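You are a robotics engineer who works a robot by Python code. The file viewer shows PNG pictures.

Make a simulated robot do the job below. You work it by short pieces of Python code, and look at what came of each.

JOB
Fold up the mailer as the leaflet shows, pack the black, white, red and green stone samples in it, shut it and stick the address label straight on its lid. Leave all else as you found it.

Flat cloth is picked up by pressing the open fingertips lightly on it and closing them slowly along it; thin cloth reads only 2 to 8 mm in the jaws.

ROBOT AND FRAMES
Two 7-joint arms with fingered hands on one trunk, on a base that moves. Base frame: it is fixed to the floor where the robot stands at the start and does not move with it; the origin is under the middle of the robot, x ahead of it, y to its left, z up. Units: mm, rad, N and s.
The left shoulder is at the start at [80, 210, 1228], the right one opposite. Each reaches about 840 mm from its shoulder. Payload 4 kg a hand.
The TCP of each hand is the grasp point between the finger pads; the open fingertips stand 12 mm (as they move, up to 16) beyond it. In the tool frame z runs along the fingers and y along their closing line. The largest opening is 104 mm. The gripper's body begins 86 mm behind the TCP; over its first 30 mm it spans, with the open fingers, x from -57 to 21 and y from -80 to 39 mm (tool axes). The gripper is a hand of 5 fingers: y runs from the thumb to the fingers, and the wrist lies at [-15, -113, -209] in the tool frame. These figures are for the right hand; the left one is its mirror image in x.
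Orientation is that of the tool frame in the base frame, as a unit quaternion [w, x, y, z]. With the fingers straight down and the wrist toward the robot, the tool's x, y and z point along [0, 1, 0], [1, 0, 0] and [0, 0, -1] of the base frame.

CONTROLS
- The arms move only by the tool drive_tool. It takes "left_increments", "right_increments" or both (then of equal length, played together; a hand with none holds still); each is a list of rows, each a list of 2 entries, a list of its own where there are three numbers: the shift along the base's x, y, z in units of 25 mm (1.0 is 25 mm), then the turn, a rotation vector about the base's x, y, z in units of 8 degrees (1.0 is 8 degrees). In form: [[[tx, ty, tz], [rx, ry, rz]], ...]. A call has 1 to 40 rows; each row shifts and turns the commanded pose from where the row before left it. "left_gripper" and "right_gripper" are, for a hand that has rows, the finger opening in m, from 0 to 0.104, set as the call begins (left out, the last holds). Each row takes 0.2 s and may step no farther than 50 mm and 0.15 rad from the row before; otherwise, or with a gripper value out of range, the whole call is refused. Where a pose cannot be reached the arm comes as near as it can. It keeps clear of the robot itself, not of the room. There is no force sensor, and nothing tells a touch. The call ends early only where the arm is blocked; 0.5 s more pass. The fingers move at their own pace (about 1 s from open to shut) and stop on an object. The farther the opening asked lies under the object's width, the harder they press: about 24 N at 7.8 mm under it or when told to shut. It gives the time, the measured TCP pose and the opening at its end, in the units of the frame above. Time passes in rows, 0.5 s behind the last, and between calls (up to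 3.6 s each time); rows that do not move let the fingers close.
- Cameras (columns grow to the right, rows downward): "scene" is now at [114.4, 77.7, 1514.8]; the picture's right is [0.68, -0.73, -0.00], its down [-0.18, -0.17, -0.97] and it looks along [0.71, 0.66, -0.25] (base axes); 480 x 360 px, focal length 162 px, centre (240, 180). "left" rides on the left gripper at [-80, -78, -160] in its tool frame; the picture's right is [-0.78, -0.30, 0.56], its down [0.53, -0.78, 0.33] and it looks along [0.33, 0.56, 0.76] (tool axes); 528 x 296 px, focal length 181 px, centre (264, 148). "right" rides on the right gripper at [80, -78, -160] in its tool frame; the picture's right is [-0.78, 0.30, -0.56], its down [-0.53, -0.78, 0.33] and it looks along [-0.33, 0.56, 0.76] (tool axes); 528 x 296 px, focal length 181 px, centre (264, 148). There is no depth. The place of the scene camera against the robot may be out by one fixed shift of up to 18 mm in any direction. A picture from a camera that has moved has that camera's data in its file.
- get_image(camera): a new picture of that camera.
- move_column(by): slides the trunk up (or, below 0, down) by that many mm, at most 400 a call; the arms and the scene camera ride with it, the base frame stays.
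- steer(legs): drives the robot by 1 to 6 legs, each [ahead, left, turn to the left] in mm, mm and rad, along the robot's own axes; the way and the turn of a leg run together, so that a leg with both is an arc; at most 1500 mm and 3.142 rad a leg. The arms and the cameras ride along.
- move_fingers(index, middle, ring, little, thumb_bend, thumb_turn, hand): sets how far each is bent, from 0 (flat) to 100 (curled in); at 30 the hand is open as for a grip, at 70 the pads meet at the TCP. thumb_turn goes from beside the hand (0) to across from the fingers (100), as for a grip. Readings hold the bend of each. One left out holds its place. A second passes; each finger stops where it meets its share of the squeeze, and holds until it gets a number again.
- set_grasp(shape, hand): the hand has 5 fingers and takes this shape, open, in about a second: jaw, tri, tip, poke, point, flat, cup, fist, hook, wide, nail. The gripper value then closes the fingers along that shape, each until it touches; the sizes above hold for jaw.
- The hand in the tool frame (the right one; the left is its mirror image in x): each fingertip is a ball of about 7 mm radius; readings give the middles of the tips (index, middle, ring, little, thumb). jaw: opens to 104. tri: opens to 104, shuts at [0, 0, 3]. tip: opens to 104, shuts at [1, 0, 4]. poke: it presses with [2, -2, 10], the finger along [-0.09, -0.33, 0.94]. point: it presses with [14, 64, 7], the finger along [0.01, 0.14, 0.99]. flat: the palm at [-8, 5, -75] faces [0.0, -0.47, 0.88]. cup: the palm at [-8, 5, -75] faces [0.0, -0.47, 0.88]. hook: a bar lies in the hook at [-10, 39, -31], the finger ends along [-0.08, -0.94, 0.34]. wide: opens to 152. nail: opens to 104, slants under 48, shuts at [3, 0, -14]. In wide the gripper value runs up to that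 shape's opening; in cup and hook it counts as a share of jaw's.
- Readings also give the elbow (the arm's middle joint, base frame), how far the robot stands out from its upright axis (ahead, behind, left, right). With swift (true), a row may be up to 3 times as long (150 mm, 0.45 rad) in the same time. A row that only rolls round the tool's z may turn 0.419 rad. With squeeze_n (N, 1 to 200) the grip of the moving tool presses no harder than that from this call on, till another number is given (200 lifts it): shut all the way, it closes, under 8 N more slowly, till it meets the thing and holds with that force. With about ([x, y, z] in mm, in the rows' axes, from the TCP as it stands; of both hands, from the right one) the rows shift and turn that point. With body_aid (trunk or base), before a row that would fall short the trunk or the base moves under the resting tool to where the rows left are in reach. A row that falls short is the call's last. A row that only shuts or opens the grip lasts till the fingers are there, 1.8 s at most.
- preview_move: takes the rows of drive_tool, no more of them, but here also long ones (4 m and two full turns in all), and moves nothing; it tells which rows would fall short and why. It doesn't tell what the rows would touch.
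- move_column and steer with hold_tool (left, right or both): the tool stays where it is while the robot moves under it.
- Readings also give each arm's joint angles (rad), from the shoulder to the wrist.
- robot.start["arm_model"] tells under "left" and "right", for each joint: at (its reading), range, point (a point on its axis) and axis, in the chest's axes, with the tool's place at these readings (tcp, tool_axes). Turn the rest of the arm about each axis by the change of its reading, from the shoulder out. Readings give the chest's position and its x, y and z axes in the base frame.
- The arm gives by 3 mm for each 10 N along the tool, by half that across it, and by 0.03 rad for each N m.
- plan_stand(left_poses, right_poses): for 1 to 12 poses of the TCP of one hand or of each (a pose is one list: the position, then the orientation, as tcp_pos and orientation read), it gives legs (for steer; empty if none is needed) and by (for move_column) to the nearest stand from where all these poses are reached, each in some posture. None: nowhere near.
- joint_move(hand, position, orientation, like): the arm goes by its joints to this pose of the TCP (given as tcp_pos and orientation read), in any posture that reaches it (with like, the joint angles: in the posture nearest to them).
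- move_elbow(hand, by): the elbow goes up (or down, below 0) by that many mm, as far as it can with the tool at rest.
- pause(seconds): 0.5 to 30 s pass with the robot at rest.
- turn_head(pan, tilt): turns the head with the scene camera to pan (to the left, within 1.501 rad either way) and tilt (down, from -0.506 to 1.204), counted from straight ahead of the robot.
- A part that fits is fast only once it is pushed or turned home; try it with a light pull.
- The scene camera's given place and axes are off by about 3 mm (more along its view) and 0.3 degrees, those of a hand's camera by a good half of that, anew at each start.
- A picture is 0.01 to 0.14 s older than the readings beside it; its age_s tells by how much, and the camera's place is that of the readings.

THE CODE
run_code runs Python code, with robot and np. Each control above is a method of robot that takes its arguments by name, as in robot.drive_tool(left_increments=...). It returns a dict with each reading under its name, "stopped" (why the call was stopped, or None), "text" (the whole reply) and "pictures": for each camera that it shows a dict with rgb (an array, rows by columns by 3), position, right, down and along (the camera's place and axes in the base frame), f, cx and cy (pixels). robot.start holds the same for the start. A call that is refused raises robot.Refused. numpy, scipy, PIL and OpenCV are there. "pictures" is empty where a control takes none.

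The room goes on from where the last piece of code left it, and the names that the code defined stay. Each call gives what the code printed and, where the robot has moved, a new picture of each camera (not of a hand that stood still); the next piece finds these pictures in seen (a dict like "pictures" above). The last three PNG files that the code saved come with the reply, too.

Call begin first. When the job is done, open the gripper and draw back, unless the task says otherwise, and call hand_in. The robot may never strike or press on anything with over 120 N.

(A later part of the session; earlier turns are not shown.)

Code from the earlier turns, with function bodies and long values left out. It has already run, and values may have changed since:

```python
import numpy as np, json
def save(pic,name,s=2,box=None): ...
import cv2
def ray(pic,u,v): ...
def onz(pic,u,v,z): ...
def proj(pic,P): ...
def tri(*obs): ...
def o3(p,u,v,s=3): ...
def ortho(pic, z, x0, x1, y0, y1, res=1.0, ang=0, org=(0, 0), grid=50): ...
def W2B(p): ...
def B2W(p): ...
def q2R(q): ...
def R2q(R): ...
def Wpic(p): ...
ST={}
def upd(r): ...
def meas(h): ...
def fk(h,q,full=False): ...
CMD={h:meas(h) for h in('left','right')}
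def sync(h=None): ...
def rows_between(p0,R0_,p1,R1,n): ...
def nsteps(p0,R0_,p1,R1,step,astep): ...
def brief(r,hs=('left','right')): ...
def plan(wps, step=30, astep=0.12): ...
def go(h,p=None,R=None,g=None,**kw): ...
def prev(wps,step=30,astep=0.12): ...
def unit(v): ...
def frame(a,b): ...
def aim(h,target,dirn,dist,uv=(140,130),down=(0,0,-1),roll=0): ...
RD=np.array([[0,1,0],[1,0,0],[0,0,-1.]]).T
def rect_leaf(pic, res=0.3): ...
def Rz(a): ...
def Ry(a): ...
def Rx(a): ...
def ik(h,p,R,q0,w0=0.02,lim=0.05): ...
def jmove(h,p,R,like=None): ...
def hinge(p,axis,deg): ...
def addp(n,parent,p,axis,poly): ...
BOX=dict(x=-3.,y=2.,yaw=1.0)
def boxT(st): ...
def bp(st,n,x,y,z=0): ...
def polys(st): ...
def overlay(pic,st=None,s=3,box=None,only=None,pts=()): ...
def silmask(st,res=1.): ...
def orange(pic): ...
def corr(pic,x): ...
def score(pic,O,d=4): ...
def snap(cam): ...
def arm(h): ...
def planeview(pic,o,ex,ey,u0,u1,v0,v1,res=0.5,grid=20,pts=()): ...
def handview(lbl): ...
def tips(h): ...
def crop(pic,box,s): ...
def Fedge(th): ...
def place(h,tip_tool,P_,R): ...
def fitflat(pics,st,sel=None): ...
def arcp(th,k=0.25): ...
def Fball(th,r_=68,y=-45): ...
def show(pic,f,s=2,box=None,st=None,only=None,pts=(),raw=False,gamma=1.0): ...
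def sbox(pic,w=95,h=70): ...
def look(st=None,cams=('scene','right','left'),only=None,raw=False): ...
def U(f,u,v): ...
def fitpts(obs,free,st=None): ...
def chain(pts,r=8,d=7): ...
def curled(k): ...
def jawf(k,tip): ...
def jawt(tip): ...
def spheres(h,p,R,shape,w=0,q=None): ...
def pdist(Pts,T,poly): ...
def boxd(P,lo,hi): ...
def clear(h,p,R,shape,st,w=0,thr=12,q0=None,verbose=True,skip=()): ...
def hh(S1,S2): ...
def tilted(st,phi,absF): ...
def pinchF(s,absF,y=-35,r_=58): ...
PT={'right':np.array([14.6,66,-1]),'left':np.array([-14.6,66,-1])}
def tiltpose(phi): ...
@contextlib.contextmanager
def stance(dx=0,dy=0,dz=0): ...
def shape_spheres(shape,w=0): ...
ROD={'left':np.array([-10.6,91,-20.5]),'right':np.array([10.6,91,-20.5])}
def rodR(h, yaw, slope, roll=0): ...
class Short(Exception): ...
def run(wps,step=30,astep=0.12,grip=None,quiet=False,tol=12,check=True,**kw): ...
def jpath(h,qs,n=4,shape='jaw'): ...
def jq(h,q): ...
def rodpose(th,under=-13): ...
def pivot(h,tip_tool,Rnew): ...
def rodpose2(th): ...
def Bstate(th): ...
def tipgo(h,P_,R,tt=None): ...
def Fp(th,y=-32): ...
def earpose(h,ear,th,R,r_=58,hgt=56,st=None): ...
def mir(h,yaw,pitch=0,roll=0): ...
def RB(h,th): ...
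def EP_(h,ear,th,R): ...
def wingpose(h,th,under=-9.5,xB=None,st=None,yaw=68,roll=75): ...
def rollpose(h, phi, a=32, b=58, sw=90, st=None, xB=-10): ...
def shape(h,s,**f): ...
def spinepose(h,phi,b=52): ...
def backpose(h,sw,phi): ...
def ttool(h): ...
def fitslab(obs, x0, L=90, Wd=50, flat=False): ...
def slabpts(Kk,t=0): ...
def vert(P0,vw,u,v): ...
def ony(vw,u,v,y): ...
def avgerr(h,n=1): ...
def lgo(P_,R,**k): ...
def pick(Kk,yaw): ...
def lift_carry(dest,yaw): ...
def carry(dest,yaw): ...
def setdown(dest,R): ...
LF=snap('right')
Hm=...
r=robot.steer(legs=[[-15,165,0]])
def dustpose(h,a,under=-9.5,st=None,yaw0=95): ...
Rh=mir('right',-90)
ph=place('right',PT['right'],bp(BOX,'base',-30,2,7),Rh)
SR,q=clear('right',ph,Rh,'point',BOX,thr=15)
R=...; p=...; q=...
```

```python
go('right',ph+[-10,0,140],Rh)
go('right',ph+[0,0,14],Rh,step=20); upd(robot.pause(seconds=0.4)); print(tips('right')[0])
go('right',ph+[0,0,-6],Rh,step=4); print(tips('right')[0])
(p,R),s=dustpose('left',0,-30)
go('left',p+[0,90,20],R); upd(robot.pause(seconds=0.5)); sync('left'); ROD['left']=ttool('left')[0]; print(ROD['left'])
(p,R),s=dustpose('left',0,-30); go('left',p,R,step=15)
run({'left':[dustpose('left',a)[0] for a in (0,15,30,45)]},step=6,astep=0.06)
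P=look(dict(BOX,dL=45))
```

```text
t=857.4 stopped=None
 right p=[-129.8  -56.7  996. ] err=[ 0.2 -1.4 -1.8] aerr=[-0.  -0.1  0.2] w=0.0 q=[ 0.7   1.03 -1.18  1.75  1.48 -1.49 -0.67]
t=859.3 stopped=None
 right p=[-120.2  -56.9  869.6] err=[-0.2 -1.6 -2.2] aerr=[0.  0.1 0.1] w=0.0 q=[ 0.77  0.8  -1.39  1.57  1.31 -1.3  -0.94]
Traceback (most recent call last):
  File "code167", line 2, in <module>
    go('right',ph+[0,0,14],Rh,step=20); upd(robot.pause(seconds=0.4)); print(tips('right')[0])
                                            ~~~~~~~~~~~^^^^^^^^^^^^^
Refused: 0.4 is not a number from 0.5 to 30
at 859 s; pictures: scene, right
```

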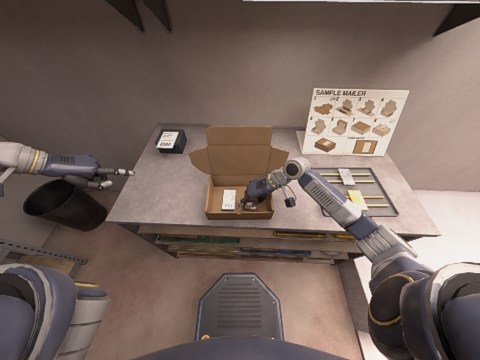

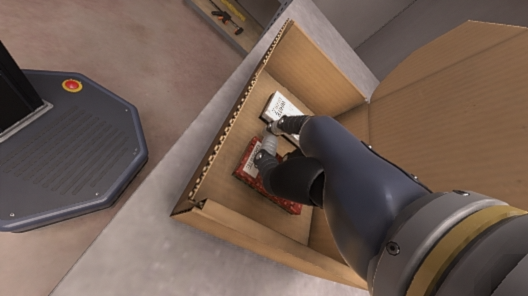

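```python
go('right',ph+[0,1,-4],Rh,step=4); print(tips('right')[[0,4]])
(p,R),s=dustpose('left',0,-30)
go('left',p+[0,90,20],R); upd(robot.pause(seconds=0.5)); sync('left'); ROD['left']=ttool('left')[0]; print(ROD['left'])
(p,R),s=dustpose('left',0,-30); go('left',p,R,step=15)
run({'left':[dustpose('left',a)[0] for a in (0,15,30,45)]},step=6,astep=0.06)
P=look(dict(BOX,dL=45))
```

```text
t=860.5 stopped=None
 right p=[-120.8  -55.9  856.4] err=[-0.8 -1.6  2.6] aerr=[ 1.1  0.1 -0. ] w=0.0 q=[ 0.77  0.78 -1.39  1.53  1.31 -1.27 -0.98]
[[-134.818    7.387  857.785]
 [-138.683  -25.19   883.497]]
Traceback (most recent call last):
  File "code168", line 3, in <module>
    go('left',p+[0,90,20],R); upd(robot.pause(seconds=0.5)); sync('left'); ROD['left']=ttool('left')[0]; print(ROD['left'])
    ~~^^^^^^^^^^^^^^^^^^^^^^
  File "code7", line 44, in go
    def go(h,p=None,R=None,g=None,**kw): return run({h:[(p,R)]},grip=None if g is None else {h:g},**kw)
                                                ~~~^^^^^^^^^^^^^^^^^^^^^^^^^^^^^^^^^^^^^^^^^^^^^^^^^^^^
  File "code48", line 9, in run
    if 'every row is in reach' not in t: raise Short('preview: '+t[:500])
                                         ^^^^^^^^^^^^^^^^^^^^^^^^^^^^^^^^
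Short: preview: left hand would fall short: row 7 (row 7: joint 4, 6 at its end (1 is at the shoulder); short by 8.0 mm and 0.035 rad; the last pose is in reach with the trunk moved by -100.0 mm; with body_aid the robot looks for a place from which the rows are in reach)
left fingertips at the last pose, as now bent (base frame): [[820.0, 274.0, 1005.0], [778.0, 376.0, 997.0], [786.0, 388.0, 989.0], [796.0, 394.0, 985.0], [772.0, 320.0, 998.0]]
at 861 s; pictures: scene, right
```

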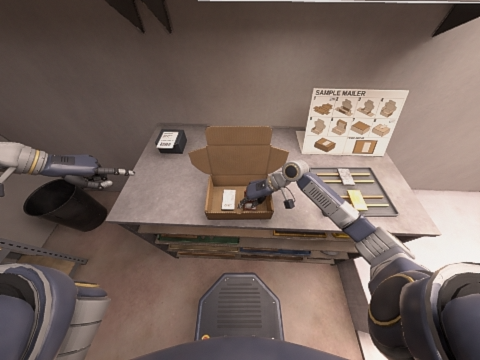

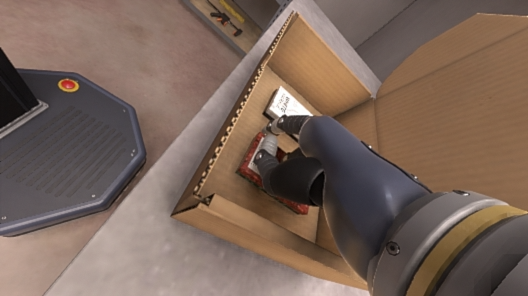

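```python
def dustapproach(h):
    n='dL' if h=='left' else 'dR'; sg=1 if h=='left' else -1
    R=rodR(h,BOX['yaw']-sg*72,25,-sg*45)
    return tipgo(h,bp(BOX,n,222,sg*215,-20),R,ROD[h])
go('right',ph+[0,1,-5.5],Rh,step=4,quiet=True)
go('left',*dustapproach('left')); upd(robot.pause(seconds=0.5)); sync('left'); ROD['left']=ttool('left')[0]; print(ROD['left'])
(p,R),s=dustpose('left',0,-20,yaw0=90); clear('left',p,R,'rod',s); go('left',p,R,step=12)
run({'left':[dustpose('left',a,yaw0=92)[0] for a in (0,15,30,45)]},step=6,astep=0.06)
P=look(dict(BOX,dL=45))
```

```text
t=863.1 stopped=None
 left p=[-72.2 271.9 949.5] err=[-1.9 -1.1  0.6] aerr=[-0.   0.   0.1] w=50.9 q=[ 1.09  0.89 -1.03  1.1   1.8  -1.58 -0.68]
[-11.4  96.3 -23.4]
left [-51. 242. 941.] q [ 0.76  1.04 -1.02  0.71  1.88 -1.74 -0.95]  dL 7@[-11, 91, -20]
t=865.5 stopped=None
 left p=[-50.1 242.2 941.3] err=[1.  0.1 0.4] aerr=[-0.2  0.1  0.1] w=50.9 q=[ 0.77  1.04 -1.03  0.72  1.89 -1.74 -0.94]
t=868.0 stopped=None
 left p=[-89.5 234.3 937.3] err=[ 3.2 -0.5  0.1] aerr=[0.2 0.4 0.7] w=51.9 q=[ 1.02  0.88 -1.07  1.14  1.81 -1.64 -0.94]
at 868 s; pictures: scene, left, a.png, b.png, c.png
```

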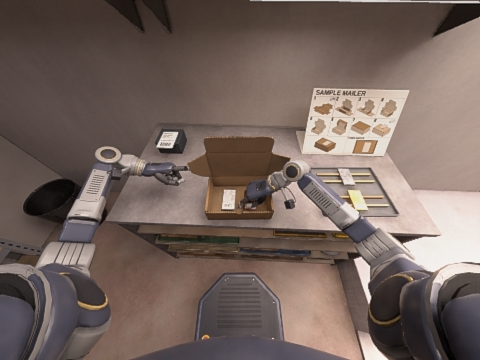

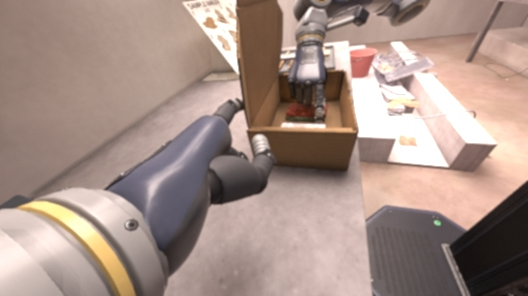

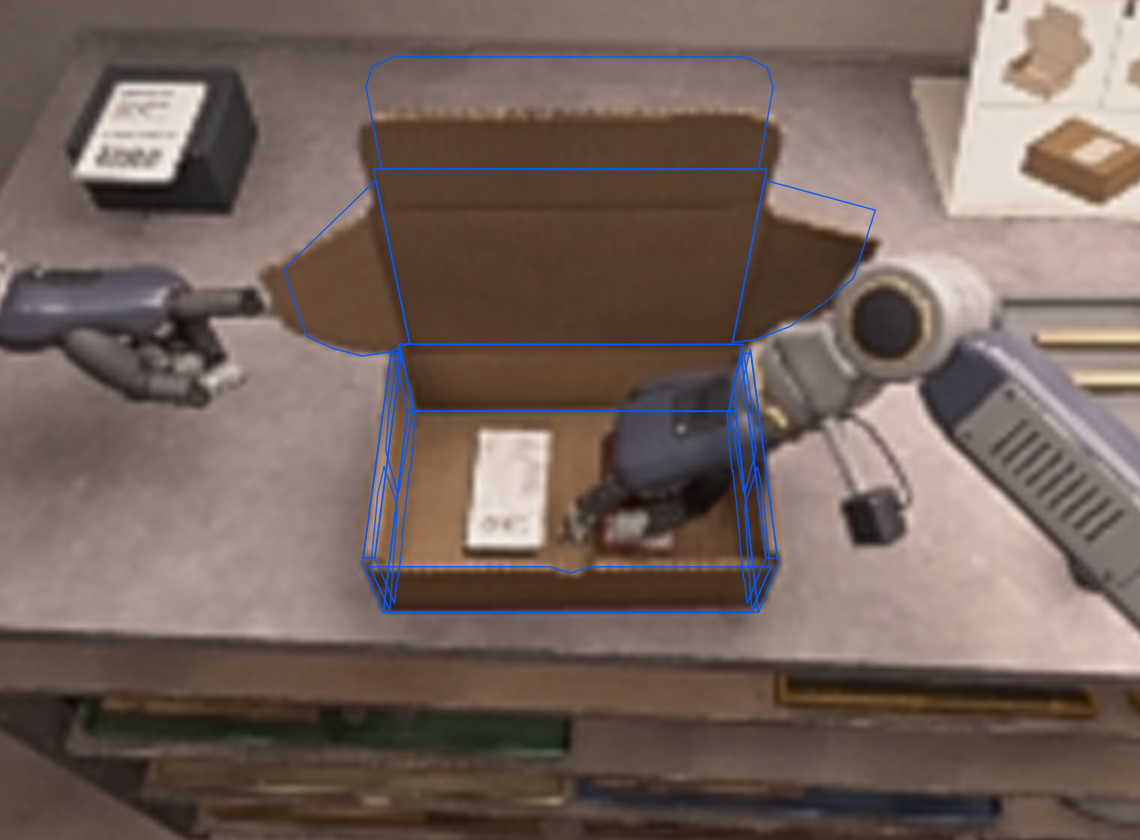

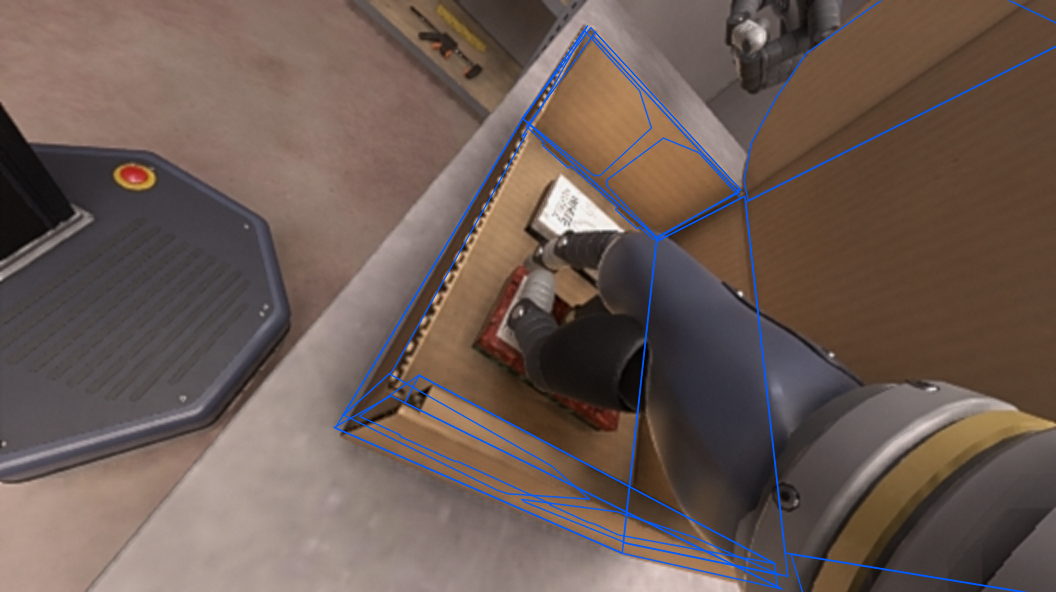

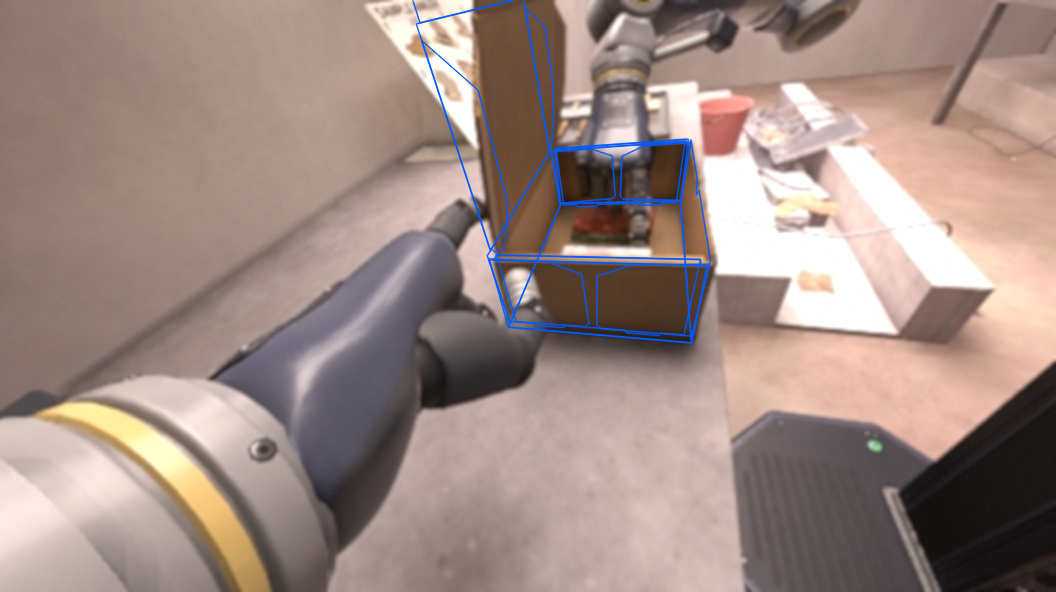

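```python
obs=[(('lid',313,112),U('a',370,205)),(('lid',313,-112),U('a',770,204)),(('dL',282,181.5),U('a',259,272)),(('dR',282,-181.5),U('a',881,241)),(('tuck',386,90),U('a',385,114)),(('tuck',386,-90),U('a',757,114)),
(('dL',282,181.5),U('c',474,8)),(('sL',80,202),U('c',497,259)),(('B',158,119.5),U('b',748,197))]
o=fitpts(obs,['B','lid','dL','dR'])
s=dict(BOX,**o); show(P['left'],'c',3,(150,0,400,200),s); show(P['scene'],'a',6,sbox(P['scene']),s)
clear('right',*meas('right'),'point',s,thr=30); clear('left',*meas('left'),'rod',s,thr=30)
T=boxT(s)['dL']; print(np.linalg.inv(T)@np.r_[tips('left')[0],1])
```

```text
res [-0.4 -0.1  0.2  0.   0.5  1.2  0.1 -0.  -0.1 -0.5 -0.7 -0.4 -0.1 53.2
 -3.9  0.2 -1.4 -0.1]
{'B': 86.1, 'lid': 11.3, 'dL': 25.0, 'dR': 2.1}
right [-120.  -54.  856.] q [ 0.76  0.77 -1.38  1.51  1.32 -1.27 -0.99]  base 1@[15, 66, -1] | F 28@[25, 0, -68] | eFR 26@[12, -27, -95] | sR 26@[12, -27, -95] | pR 19@[12, -27, -95] | iR 19@[12, -27, -95] | dR 20@arm | table 4@[15, 66, -1]
left [-89. 234. 937.] q [ 1.01  0.89 -1.07  1.11  1.81 -1.64 -0.95]  dL -8@[-11, 91, -20]
[221.147 159.684  -6.086   1.   ]
at 868 s; pictures: c.png, a.png
```

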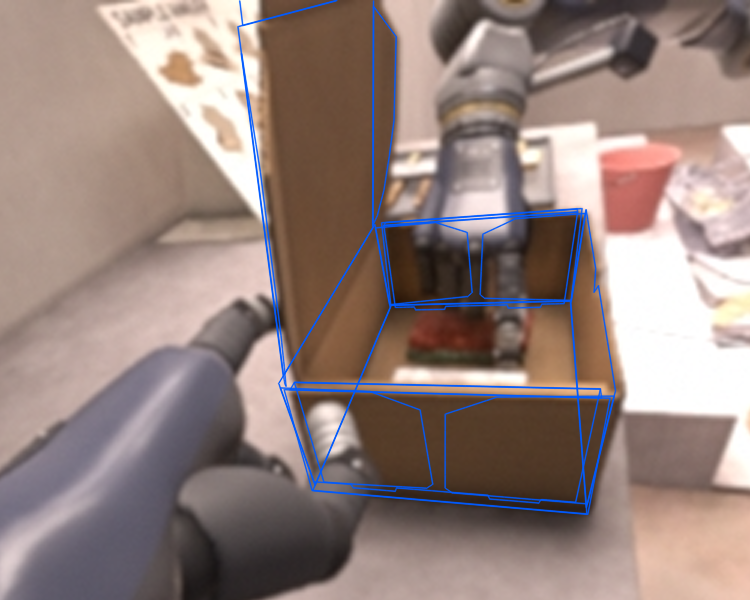

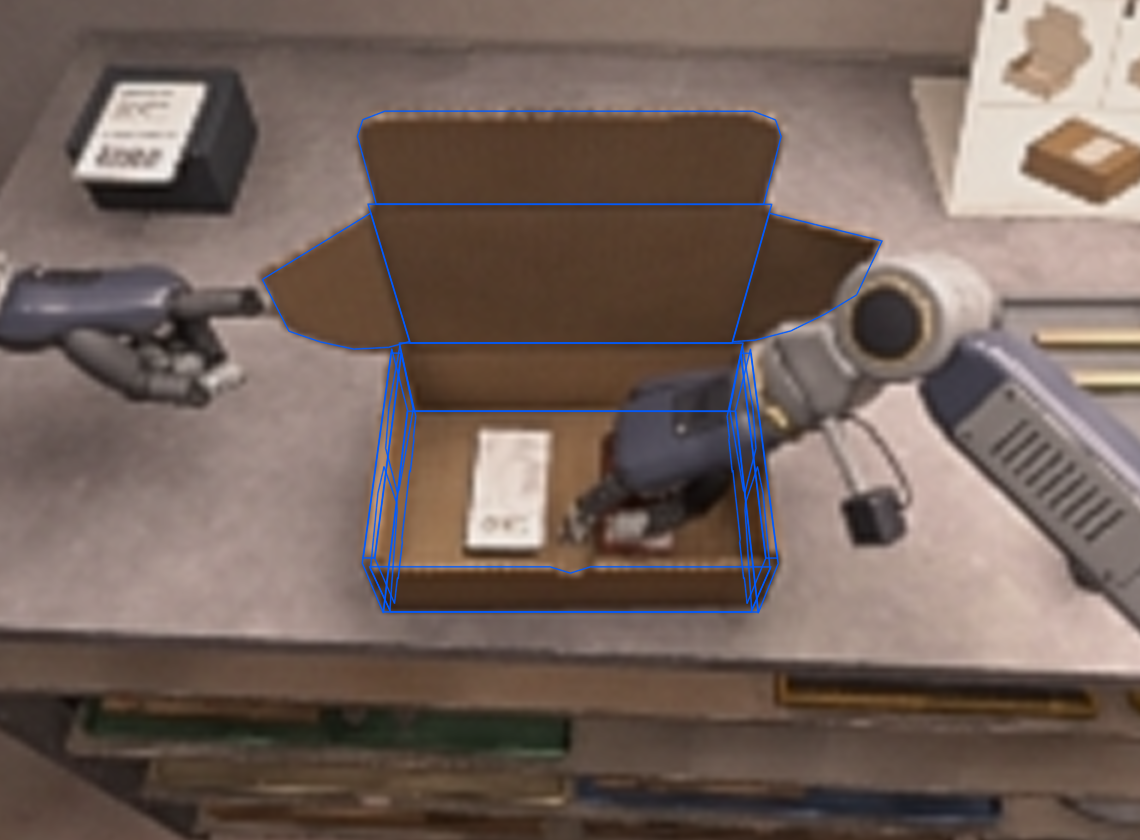

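```python
def dustpose(h,a,under=-8,st=None,yaw0=92,lid=0):
    n='dL' if h=='left' else 'dR'; sg=1 if h=='left' else -1
    s=dict(st or BOX); s[n]=a; s['lid']=lid
    lx=np.interp(a,[0,70,110],[217,220,232]); d=np.interp(a,[0,70,110],[55,56,58])
    R=rodR(h,s['yaw']-sg*np.interp(a,[0,60,140],[yaw0,82,48]),25,-sg*np.interp(a,[0,90],[45,20]))
    return tipgo(h,bp(s,n,lx,sg*(112+d),under),R,ROD[h]),s
BOX.update(B=86.3)
run({'left':[dustpose('left',a,lid=11)[0] for a in (28,38,50,62)]},step=6,astep=0.06)
s=dustpose('left',62,lid=11)[1]; P=look(s); show(P['left'],'c',3,(150,0,400,200),s)
```

```text
t=870.1 stopped=None
 left p=[-112.4  223.5  931.5] err=[2.2 0.3 1.7] aerr=[-0.2  0.4  0.4] w=51.9 q=[ 1.14  0.78 -1.12  1.31  1.75 -1.6  -0.94]
at 870 s; pictures: scene, right, left, a.png, b.png, c.png
```

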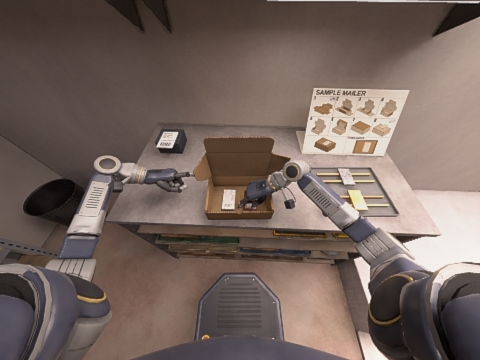

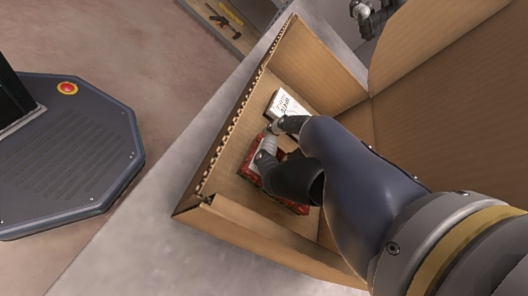

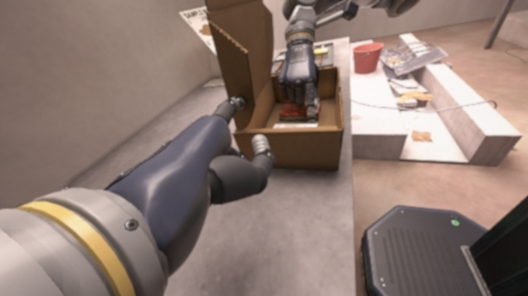

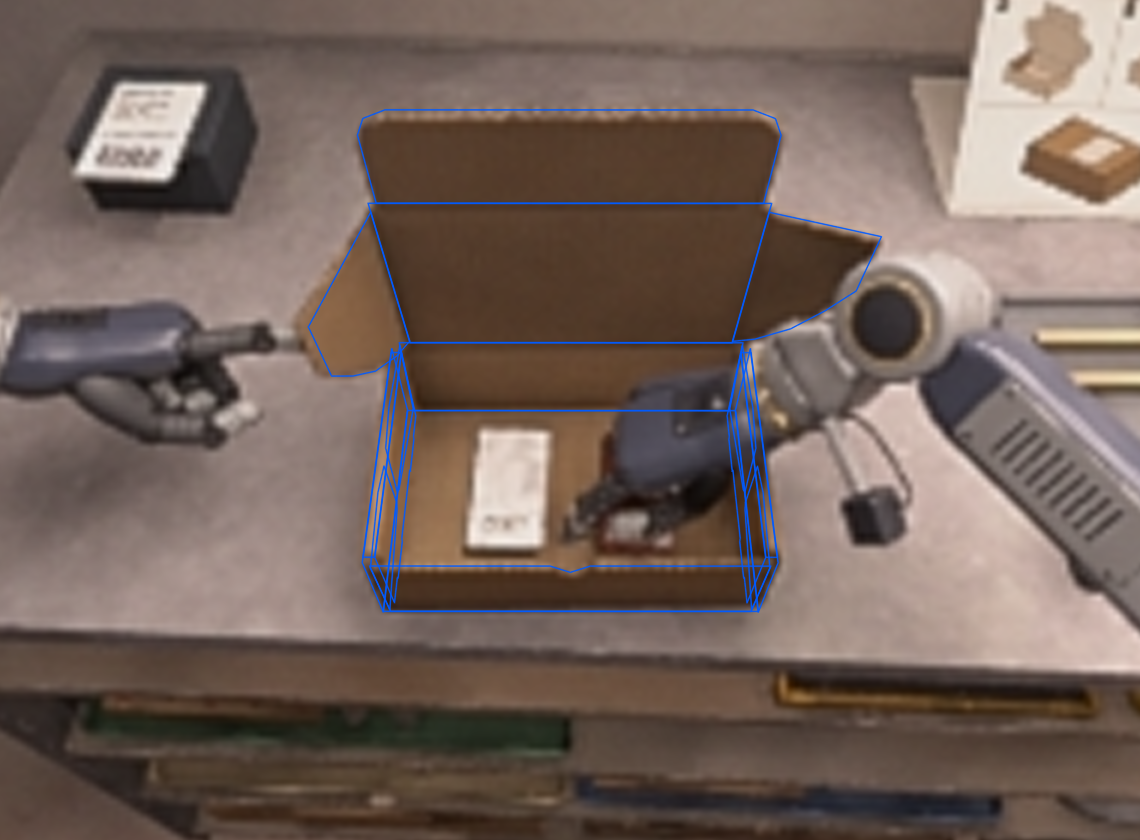

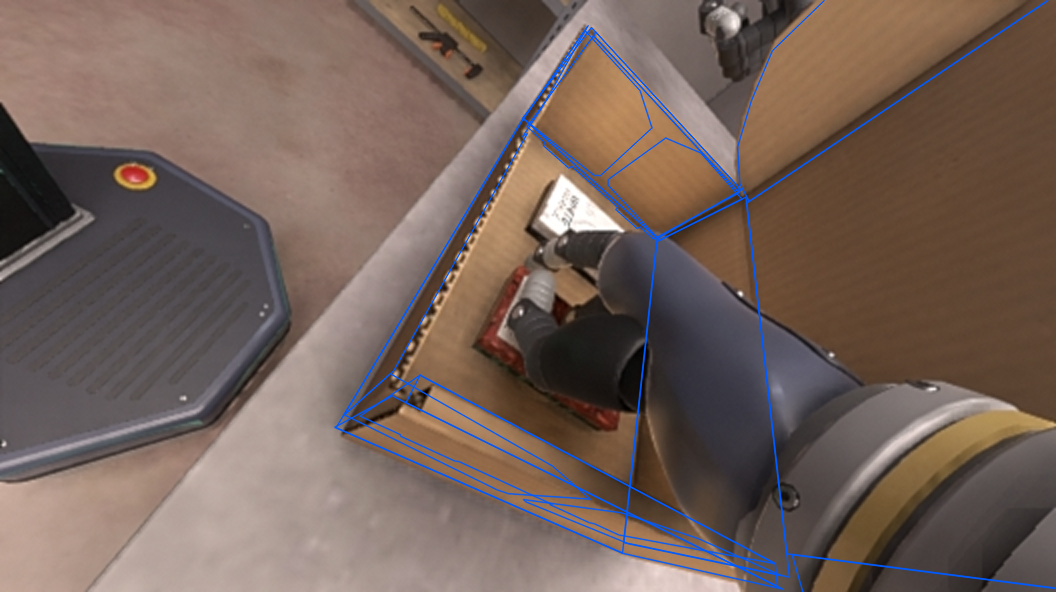

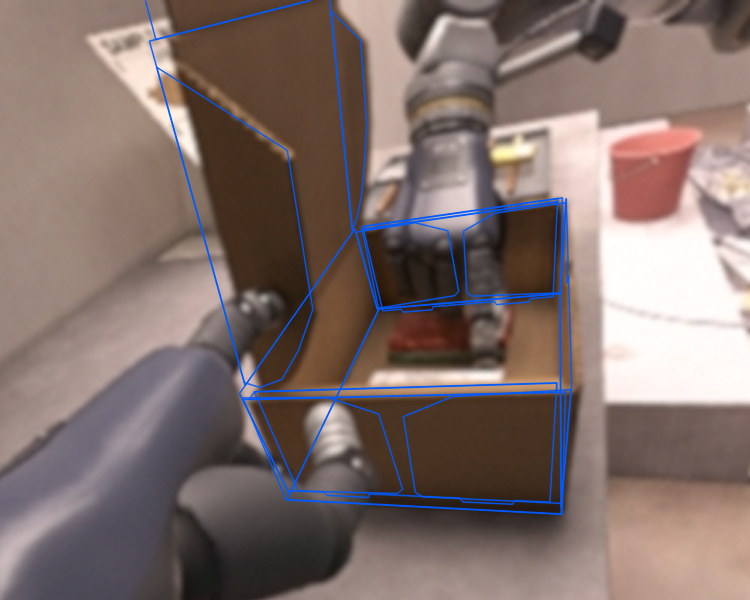

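```python
run({'left':[dustpose('left',a,lid=l)[0] for a,l in ((75,11),(88,10),(100,9),(112,7))]},step=6,astep=0.06)
s=dustpose('left',112,lid=7)[1]; P=look(s); show(P['left'],'c',3,(150,0,400,200),s)
```

```text
t=873.3 stopped=None
 left p=[-136.1  162.2  942.1] err=[ 0.4 -0.2  0.1] aerr=[-0.1 -0.1  0.2] w=51.1 q=[ 1.48  0.43 -1.3   1.83  1.37 -1.39 -0.68]
at 873 s; pictures: scene, right, left, a.png, b.png, c.png
```

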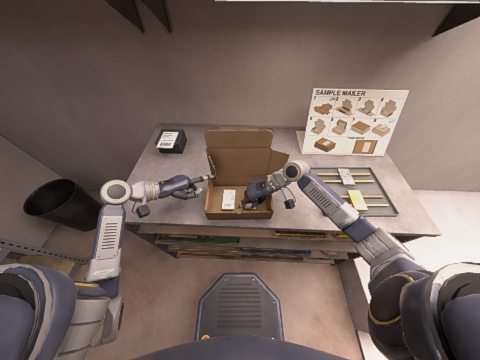

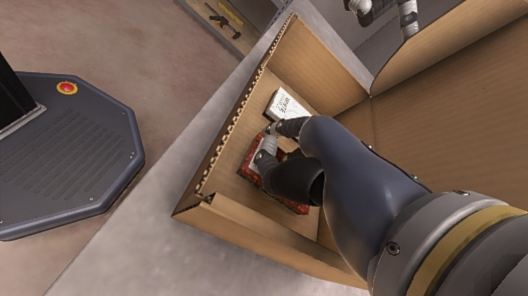

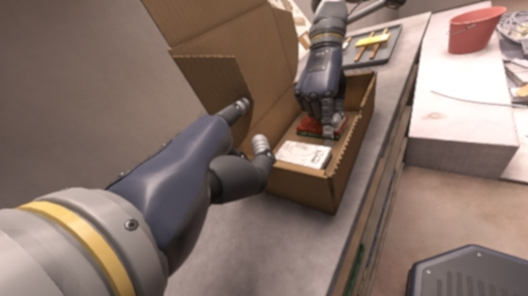

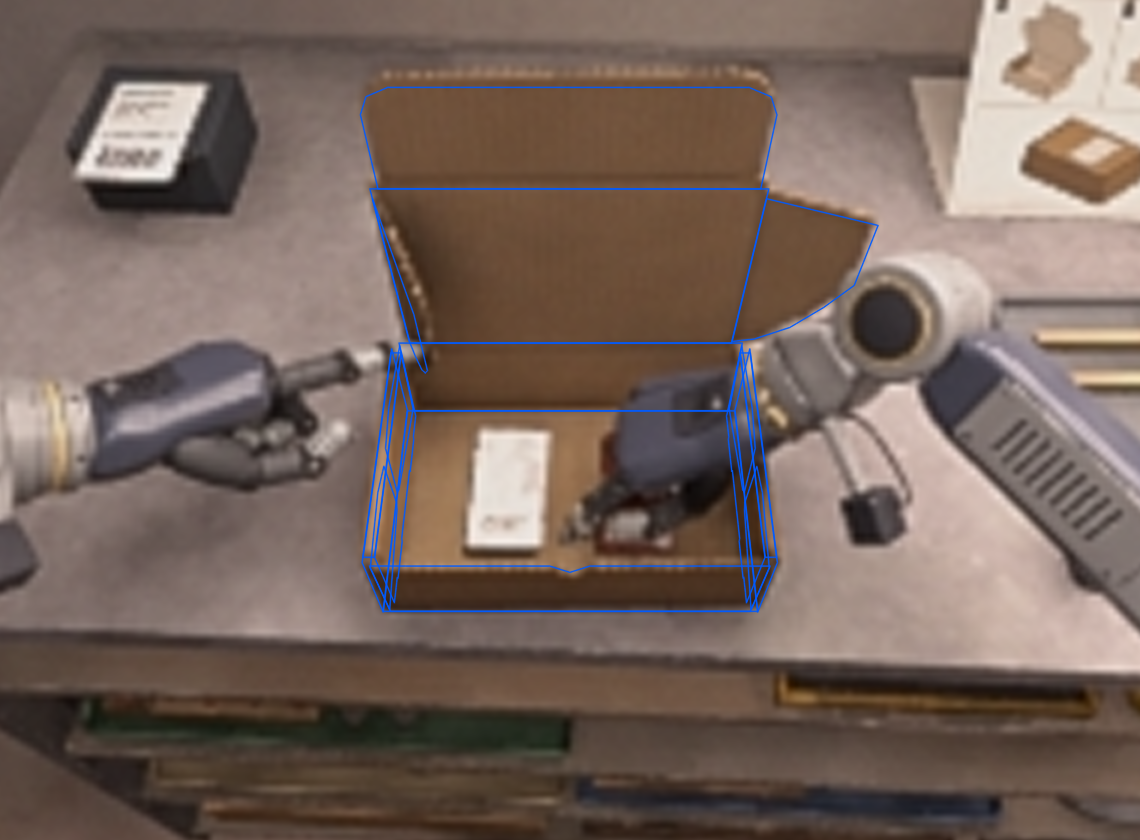

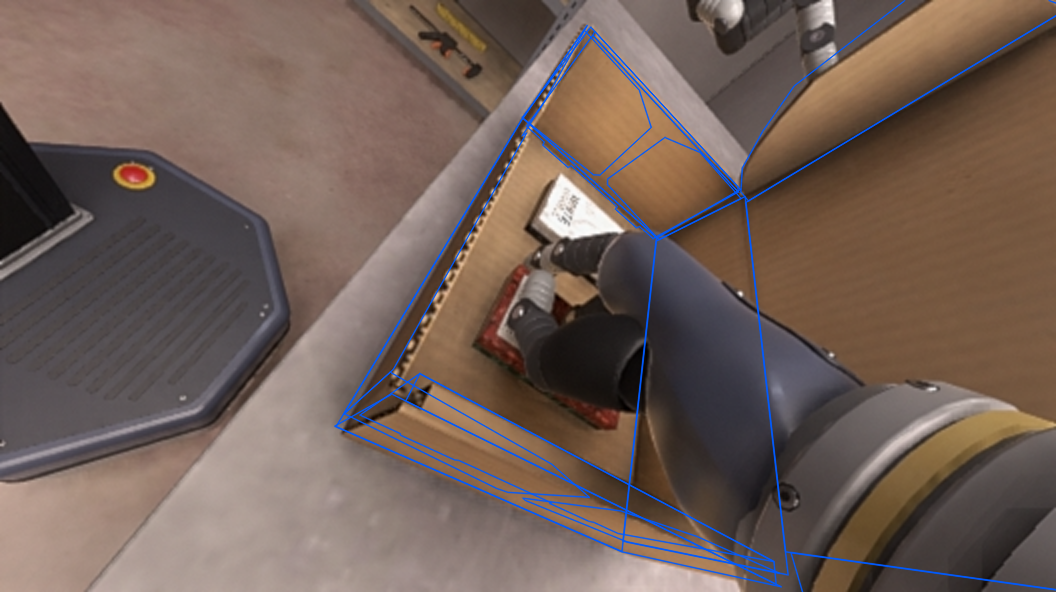

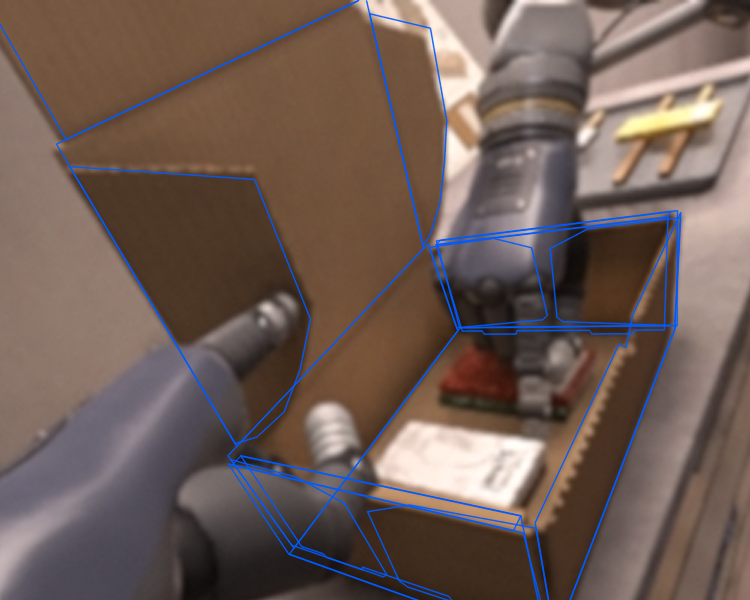

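```python
def dustpose2(h,a,lid,d=55,lx=229,under=-8):
    n='dL' if h=='left' else 'dR'; sg=1 if h=='left' else -1
    s=dict(BOX); s[n]=a; s['lid']=lid
    R=rodR(h,s['yaw']-sg*np.interp(a,[0,60,140],[92,82,52]),25,-sg*20)
    return tipgo(h,bp(s,n,lx,sg*(112+d),under),R,ROD[h]),s
run({'left':[dustpose2('left',a,l)[0] for a,l in ((122,3),(132,0),(141,-3))]},step=5,astep=0.06)
s=dustpose2('left',141,-3)[1]; P=look(s); show(P['left'],'c',3,(150,0,400,200),s)
```

```text
t=875.7 stopped=None
 left p=[-114.9  130.7  946.6] err=[ 0.5  0.  -0.1] aerr=[-0.2  0.   0.2] w=51.8 q=[ 1.42  0.36 -1.32  1.9   1.18 -1.26 -0.5 ]
at 876 s; pictures: scene, left, a.png, b.png, c.png
```

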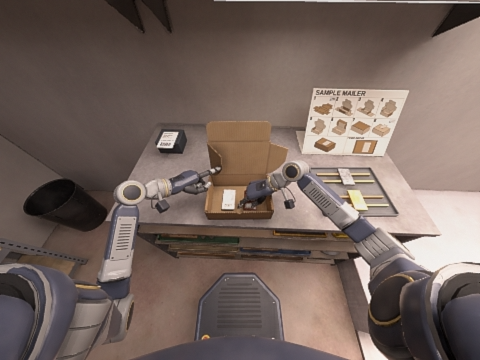

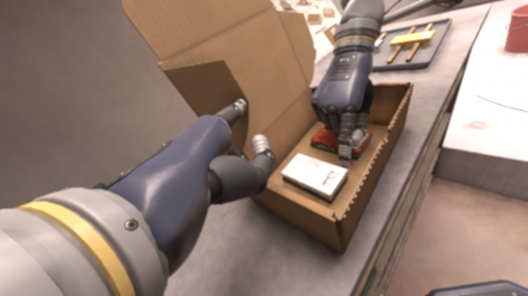

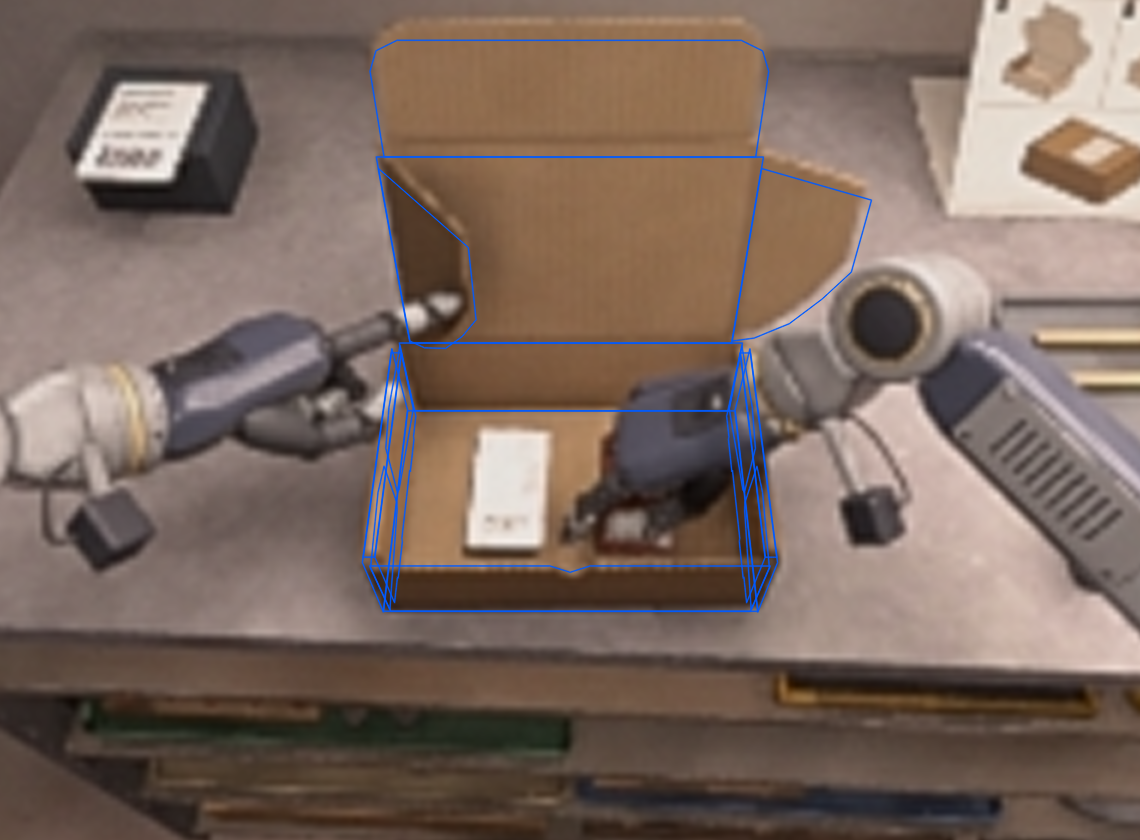

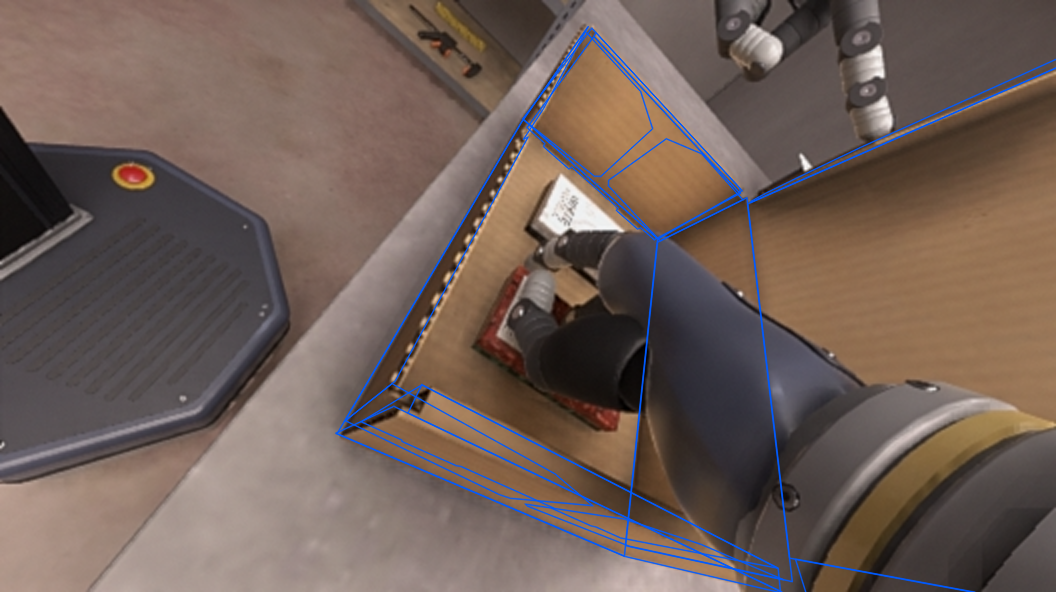

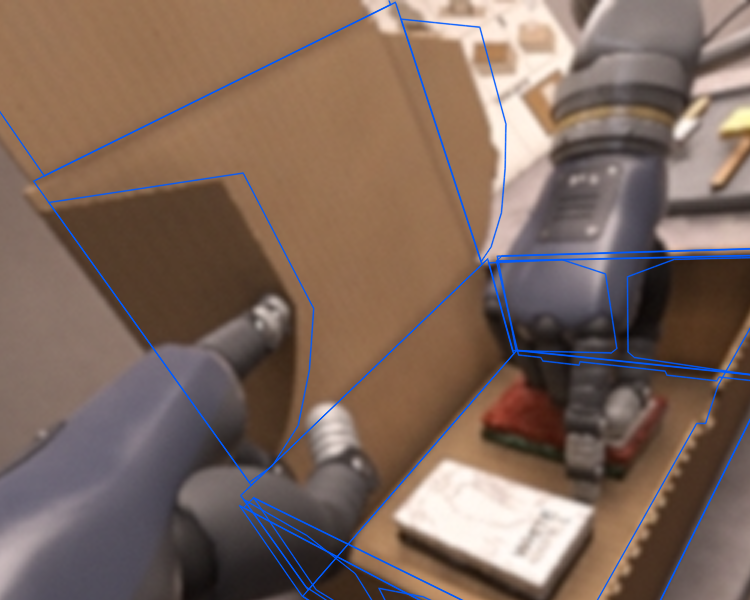

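```python
obs=[(('lid',313,112),U('a',378,138)),(('lid',313,-112),U('a',762,139)),(('dL',282,181.5),U('a',461,221)),(('dR',282,-181.5),U('a',868,186)),(('tuck',386,90),U('a',400,18)),(('tuck',386,-90),U('a',738,18)),
(('dL',282,181.5),U('c',222,180)),(('lid',313,112),U('c',25,192)),(('dL',224,181.5),U('c',296,310)),(('dR',282,-181.5),U('c',463,42))]
o=fitpts(obs,['B','lid','dL','dR']); s=dict(BOX,**o)
T=boxT(s)['dL']; print(np.linalg.inv(T)@np.r_[tips('left')[0],1])
```

```text
res [ 0.3  0.4 -0.4  0.2  0.8  1.6 -0.3 -0.   0.2  0.7 -0.2  0.7 -0.6 -0.2
 -0.1 -0.1 -0.7 -0.2 -0.5 -1.7]
{'B': 78.4, 'lid': 2.8, 'dL': 138.2, 'dR': 1.2}
[228.973 174.981 -15.506   1.   ]
at 876 s; pictures: none, as the robot has not moved
```

```python
run({'left':[dustpose2('left',a,l,d=52)[0] for a,l in ((128,-2),(112,0),(95,0),(75,0))]},step=7,astep=0.08)
go('left',CMD['left'][0]+[-10,30,30],CMD['left'][1],step=15)
s=dict(BOX,dL=90,lid=0); P=look(s); show(P['left'],'c',3,(150,0,400,200),s)
```

```text
t=879.0 stopped=None
 left p=[-97.9 210.3 945.9] err=[ 2.2 -1.1  0.5] aerr=[-0.   0.1 -0.1] w=51.2 q=[ 1.14  0.76 -1.09  1.41  1.71 -1.52 -0.96]
t=880.1 stopped=None
 left p=[-108.2  241.4  974.2] err=[ 1.8  0.  -1.2] aerr=[-0.1  0.1 -0.1] w=51.2 q=[ 1.2   0.82 -1.07  1.43  1.77 -1.6  -0.93]
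at 880 s; pictures: scene, right, left, a.png, b.png, c.png
```

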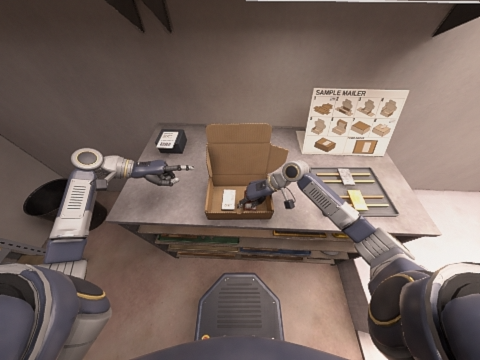

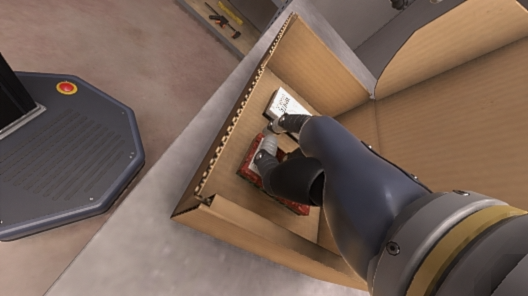

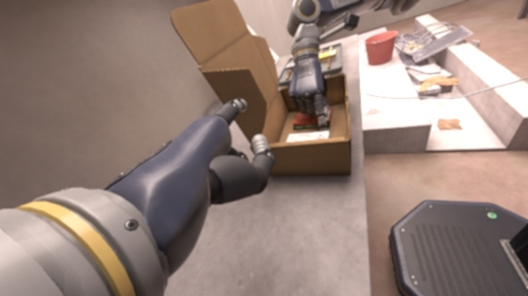

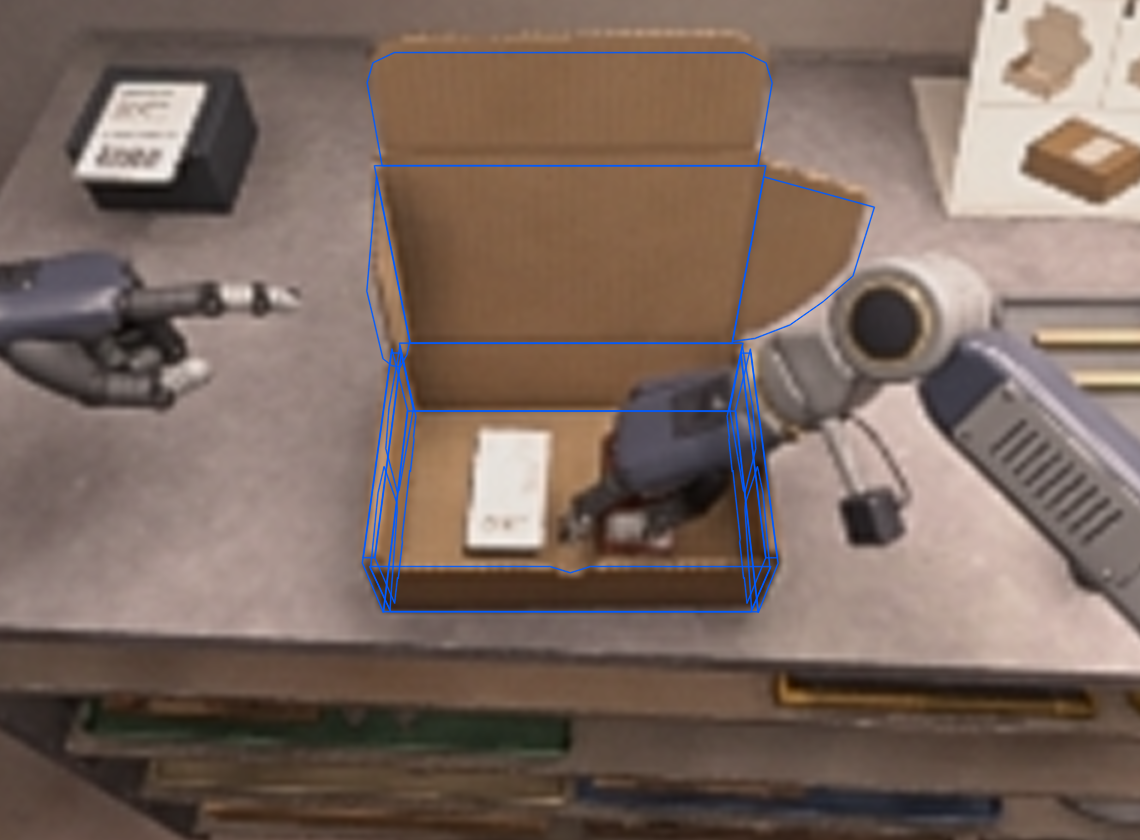

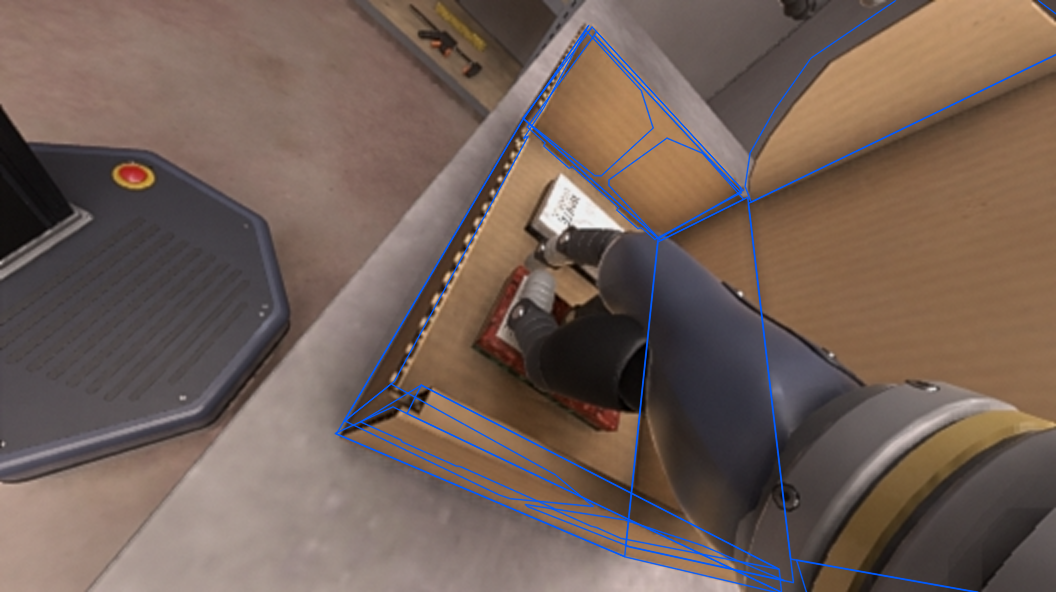

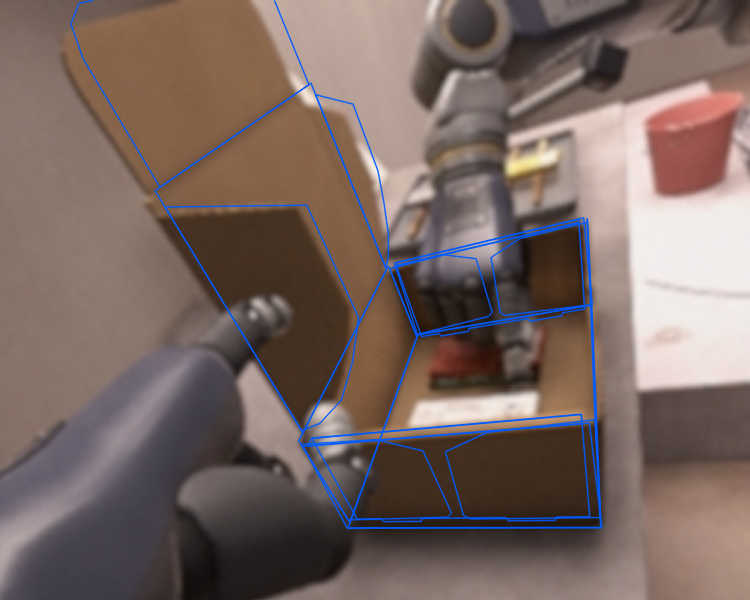

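```python
BOX.update(dL=91,lid=-3)
go('right',ph+[0,0,20],Rh,step=8); go('right',ph+[-10,0,140],Rh,step=20); go('right',np.array([-170,-300,1030.]),mir('right',-75))
go('left',CMD['left'][0]+[-60,20,40],mir('left',-60))
shape('left','point'); shape('right','point',index=0); upd(robot.pause(seconds=1.5)); sync()
PT['left']=ttool('left')[0]; ROD['right']=ttool('right')[0]; print(PT,ROD)
for yaw in (-30,-45,-60):
  for xB in (-20,0,15):
    Rh=mir('left',yaw); ph=place('left',PT['left'],bp(BOX,'base',xB,2,7),Rh); print(yaw,xB,end=' '); clear('left',ph,Rh,'point',dict(BOX,lid=12),thr=20,skip=('base',))
```

```text
t=881.4 stopped=None
 right p=[-120.   -56.2  876.7] err=[ 0.  -0.9 -1.1] aerr=[0.  0.1 0.1] w=0.1 q=[ 0.76  0.81 -1.36  1.58  1.31 -1.32 -0.92]
t=883.2 stopped=None
 right p=[-131.2  -57.9  996.4] err=[-1.2 -2.6 -1.4] aerr=[0.1 0.1 0.1] w=95.9 q=[ 0.7   1.03 -1.19  1.75  1.48 -1.48 -0.67]
t=886.0 stopped=None
 right p=[-170.3 -303.5 1030.7] err=[-0.3 -3.5  0.7] aerr=[ 0.1 -0.   0. ] w=95.9 q=[ 1.4   1.08 -1.09  1.75  1.72 -1.77 -0.98]
t=888.1 stopped=None
 left p=[-170.5  259.2 1016.8] err=[-0.4 -2.2  1.4] aerr=[-0.   0.1  0.1] w=51.2 q=[ 1.39  0.95 -1.13  1.98  1.5  -1.64 -0.61]
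{'right': array([14. , 63.3, -0.2]), 'left': array([-13.7,  63.6,  -0.1])} {'left': array([-11.4,  96.3, -23.4]), 'right': array([ 12. ,  96.1, -24.4])}
-30 -20 left [-172.   52.  858.] q [ 1.24  0.37 -1.91  2.03  0.19 -1.26  0.28]  F -13@[-22, -5, -73] | table 3@[-15, 66, -1]
-30 0 left [-152.   52.  858.] q [ 1.13  0.3  -1.72  1.97  0.2  -1.27  0.17]  F 3@[-20, -11, -79] | table 3@[-15, 66, -1]
-30 15 left [-137.   52.  858.] q [ 0.99  0.3  -1.56  1.92  0.22 -1.27  0.15]  F 15@[-15, -22, -90] | table 3@[-15, 66, -1]
-45 -20 left [-159.   63.  858.] q [ 1.19  0.4  -1.71  1.96  0.49 -1.23 -0.13]  F -6@[-22, -5, -73] | iL 19@[38, -6, -52] | table 3@[-15, 66, -1]
-45 0 left [-139.   63.  858.] q [ 1.05  0.41 -1.56  1.89  0.53 -1.23 -0.15]  F 13@[-20, -11, -79] | iL 19@[38, -6, -52] | dL 20@[42, -9, -104] | table 3@[-15, 66, -1]
-45 15 left [-124.   63.  858.] q [ 0.96  0.46 -1.48  1.85  0.56 -1.21 -0.14]  iL 19@[38, -6, -52] | dL 11@[40, -18, -109] | table 3@[-15, 66, -1]
-60 -20 left [-144.   70.  858.] q [ 1.04  0.54 -1.54  1.84  0.81 -1.22 -0.42]  F 7@[-22, -5, -73] | iL 19@[38, -6, -52] | dL 16@[40, -18, -109] | table 3@[-15, 66, -1]
-60 0 left [-124.   70.  858.] q [ 0.95  0.59 -1.47  1.77  0.85 -1.2  -0.42]  iL 19@[38, -6, -52] | dL 2@[37, -27, -113] | table 3@[-15, 66, -1]
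-60 15 left [-109.   70.  858.] q [ 0.89  0.63 -1.43  1.71  0.89 -1.18 -0.42]  iL 19@[38, -6, -52] | dL -9@[35, -36, -118] | table 3@[-15, 66, -1]
at 896 s; pictures: scene, right, left
```

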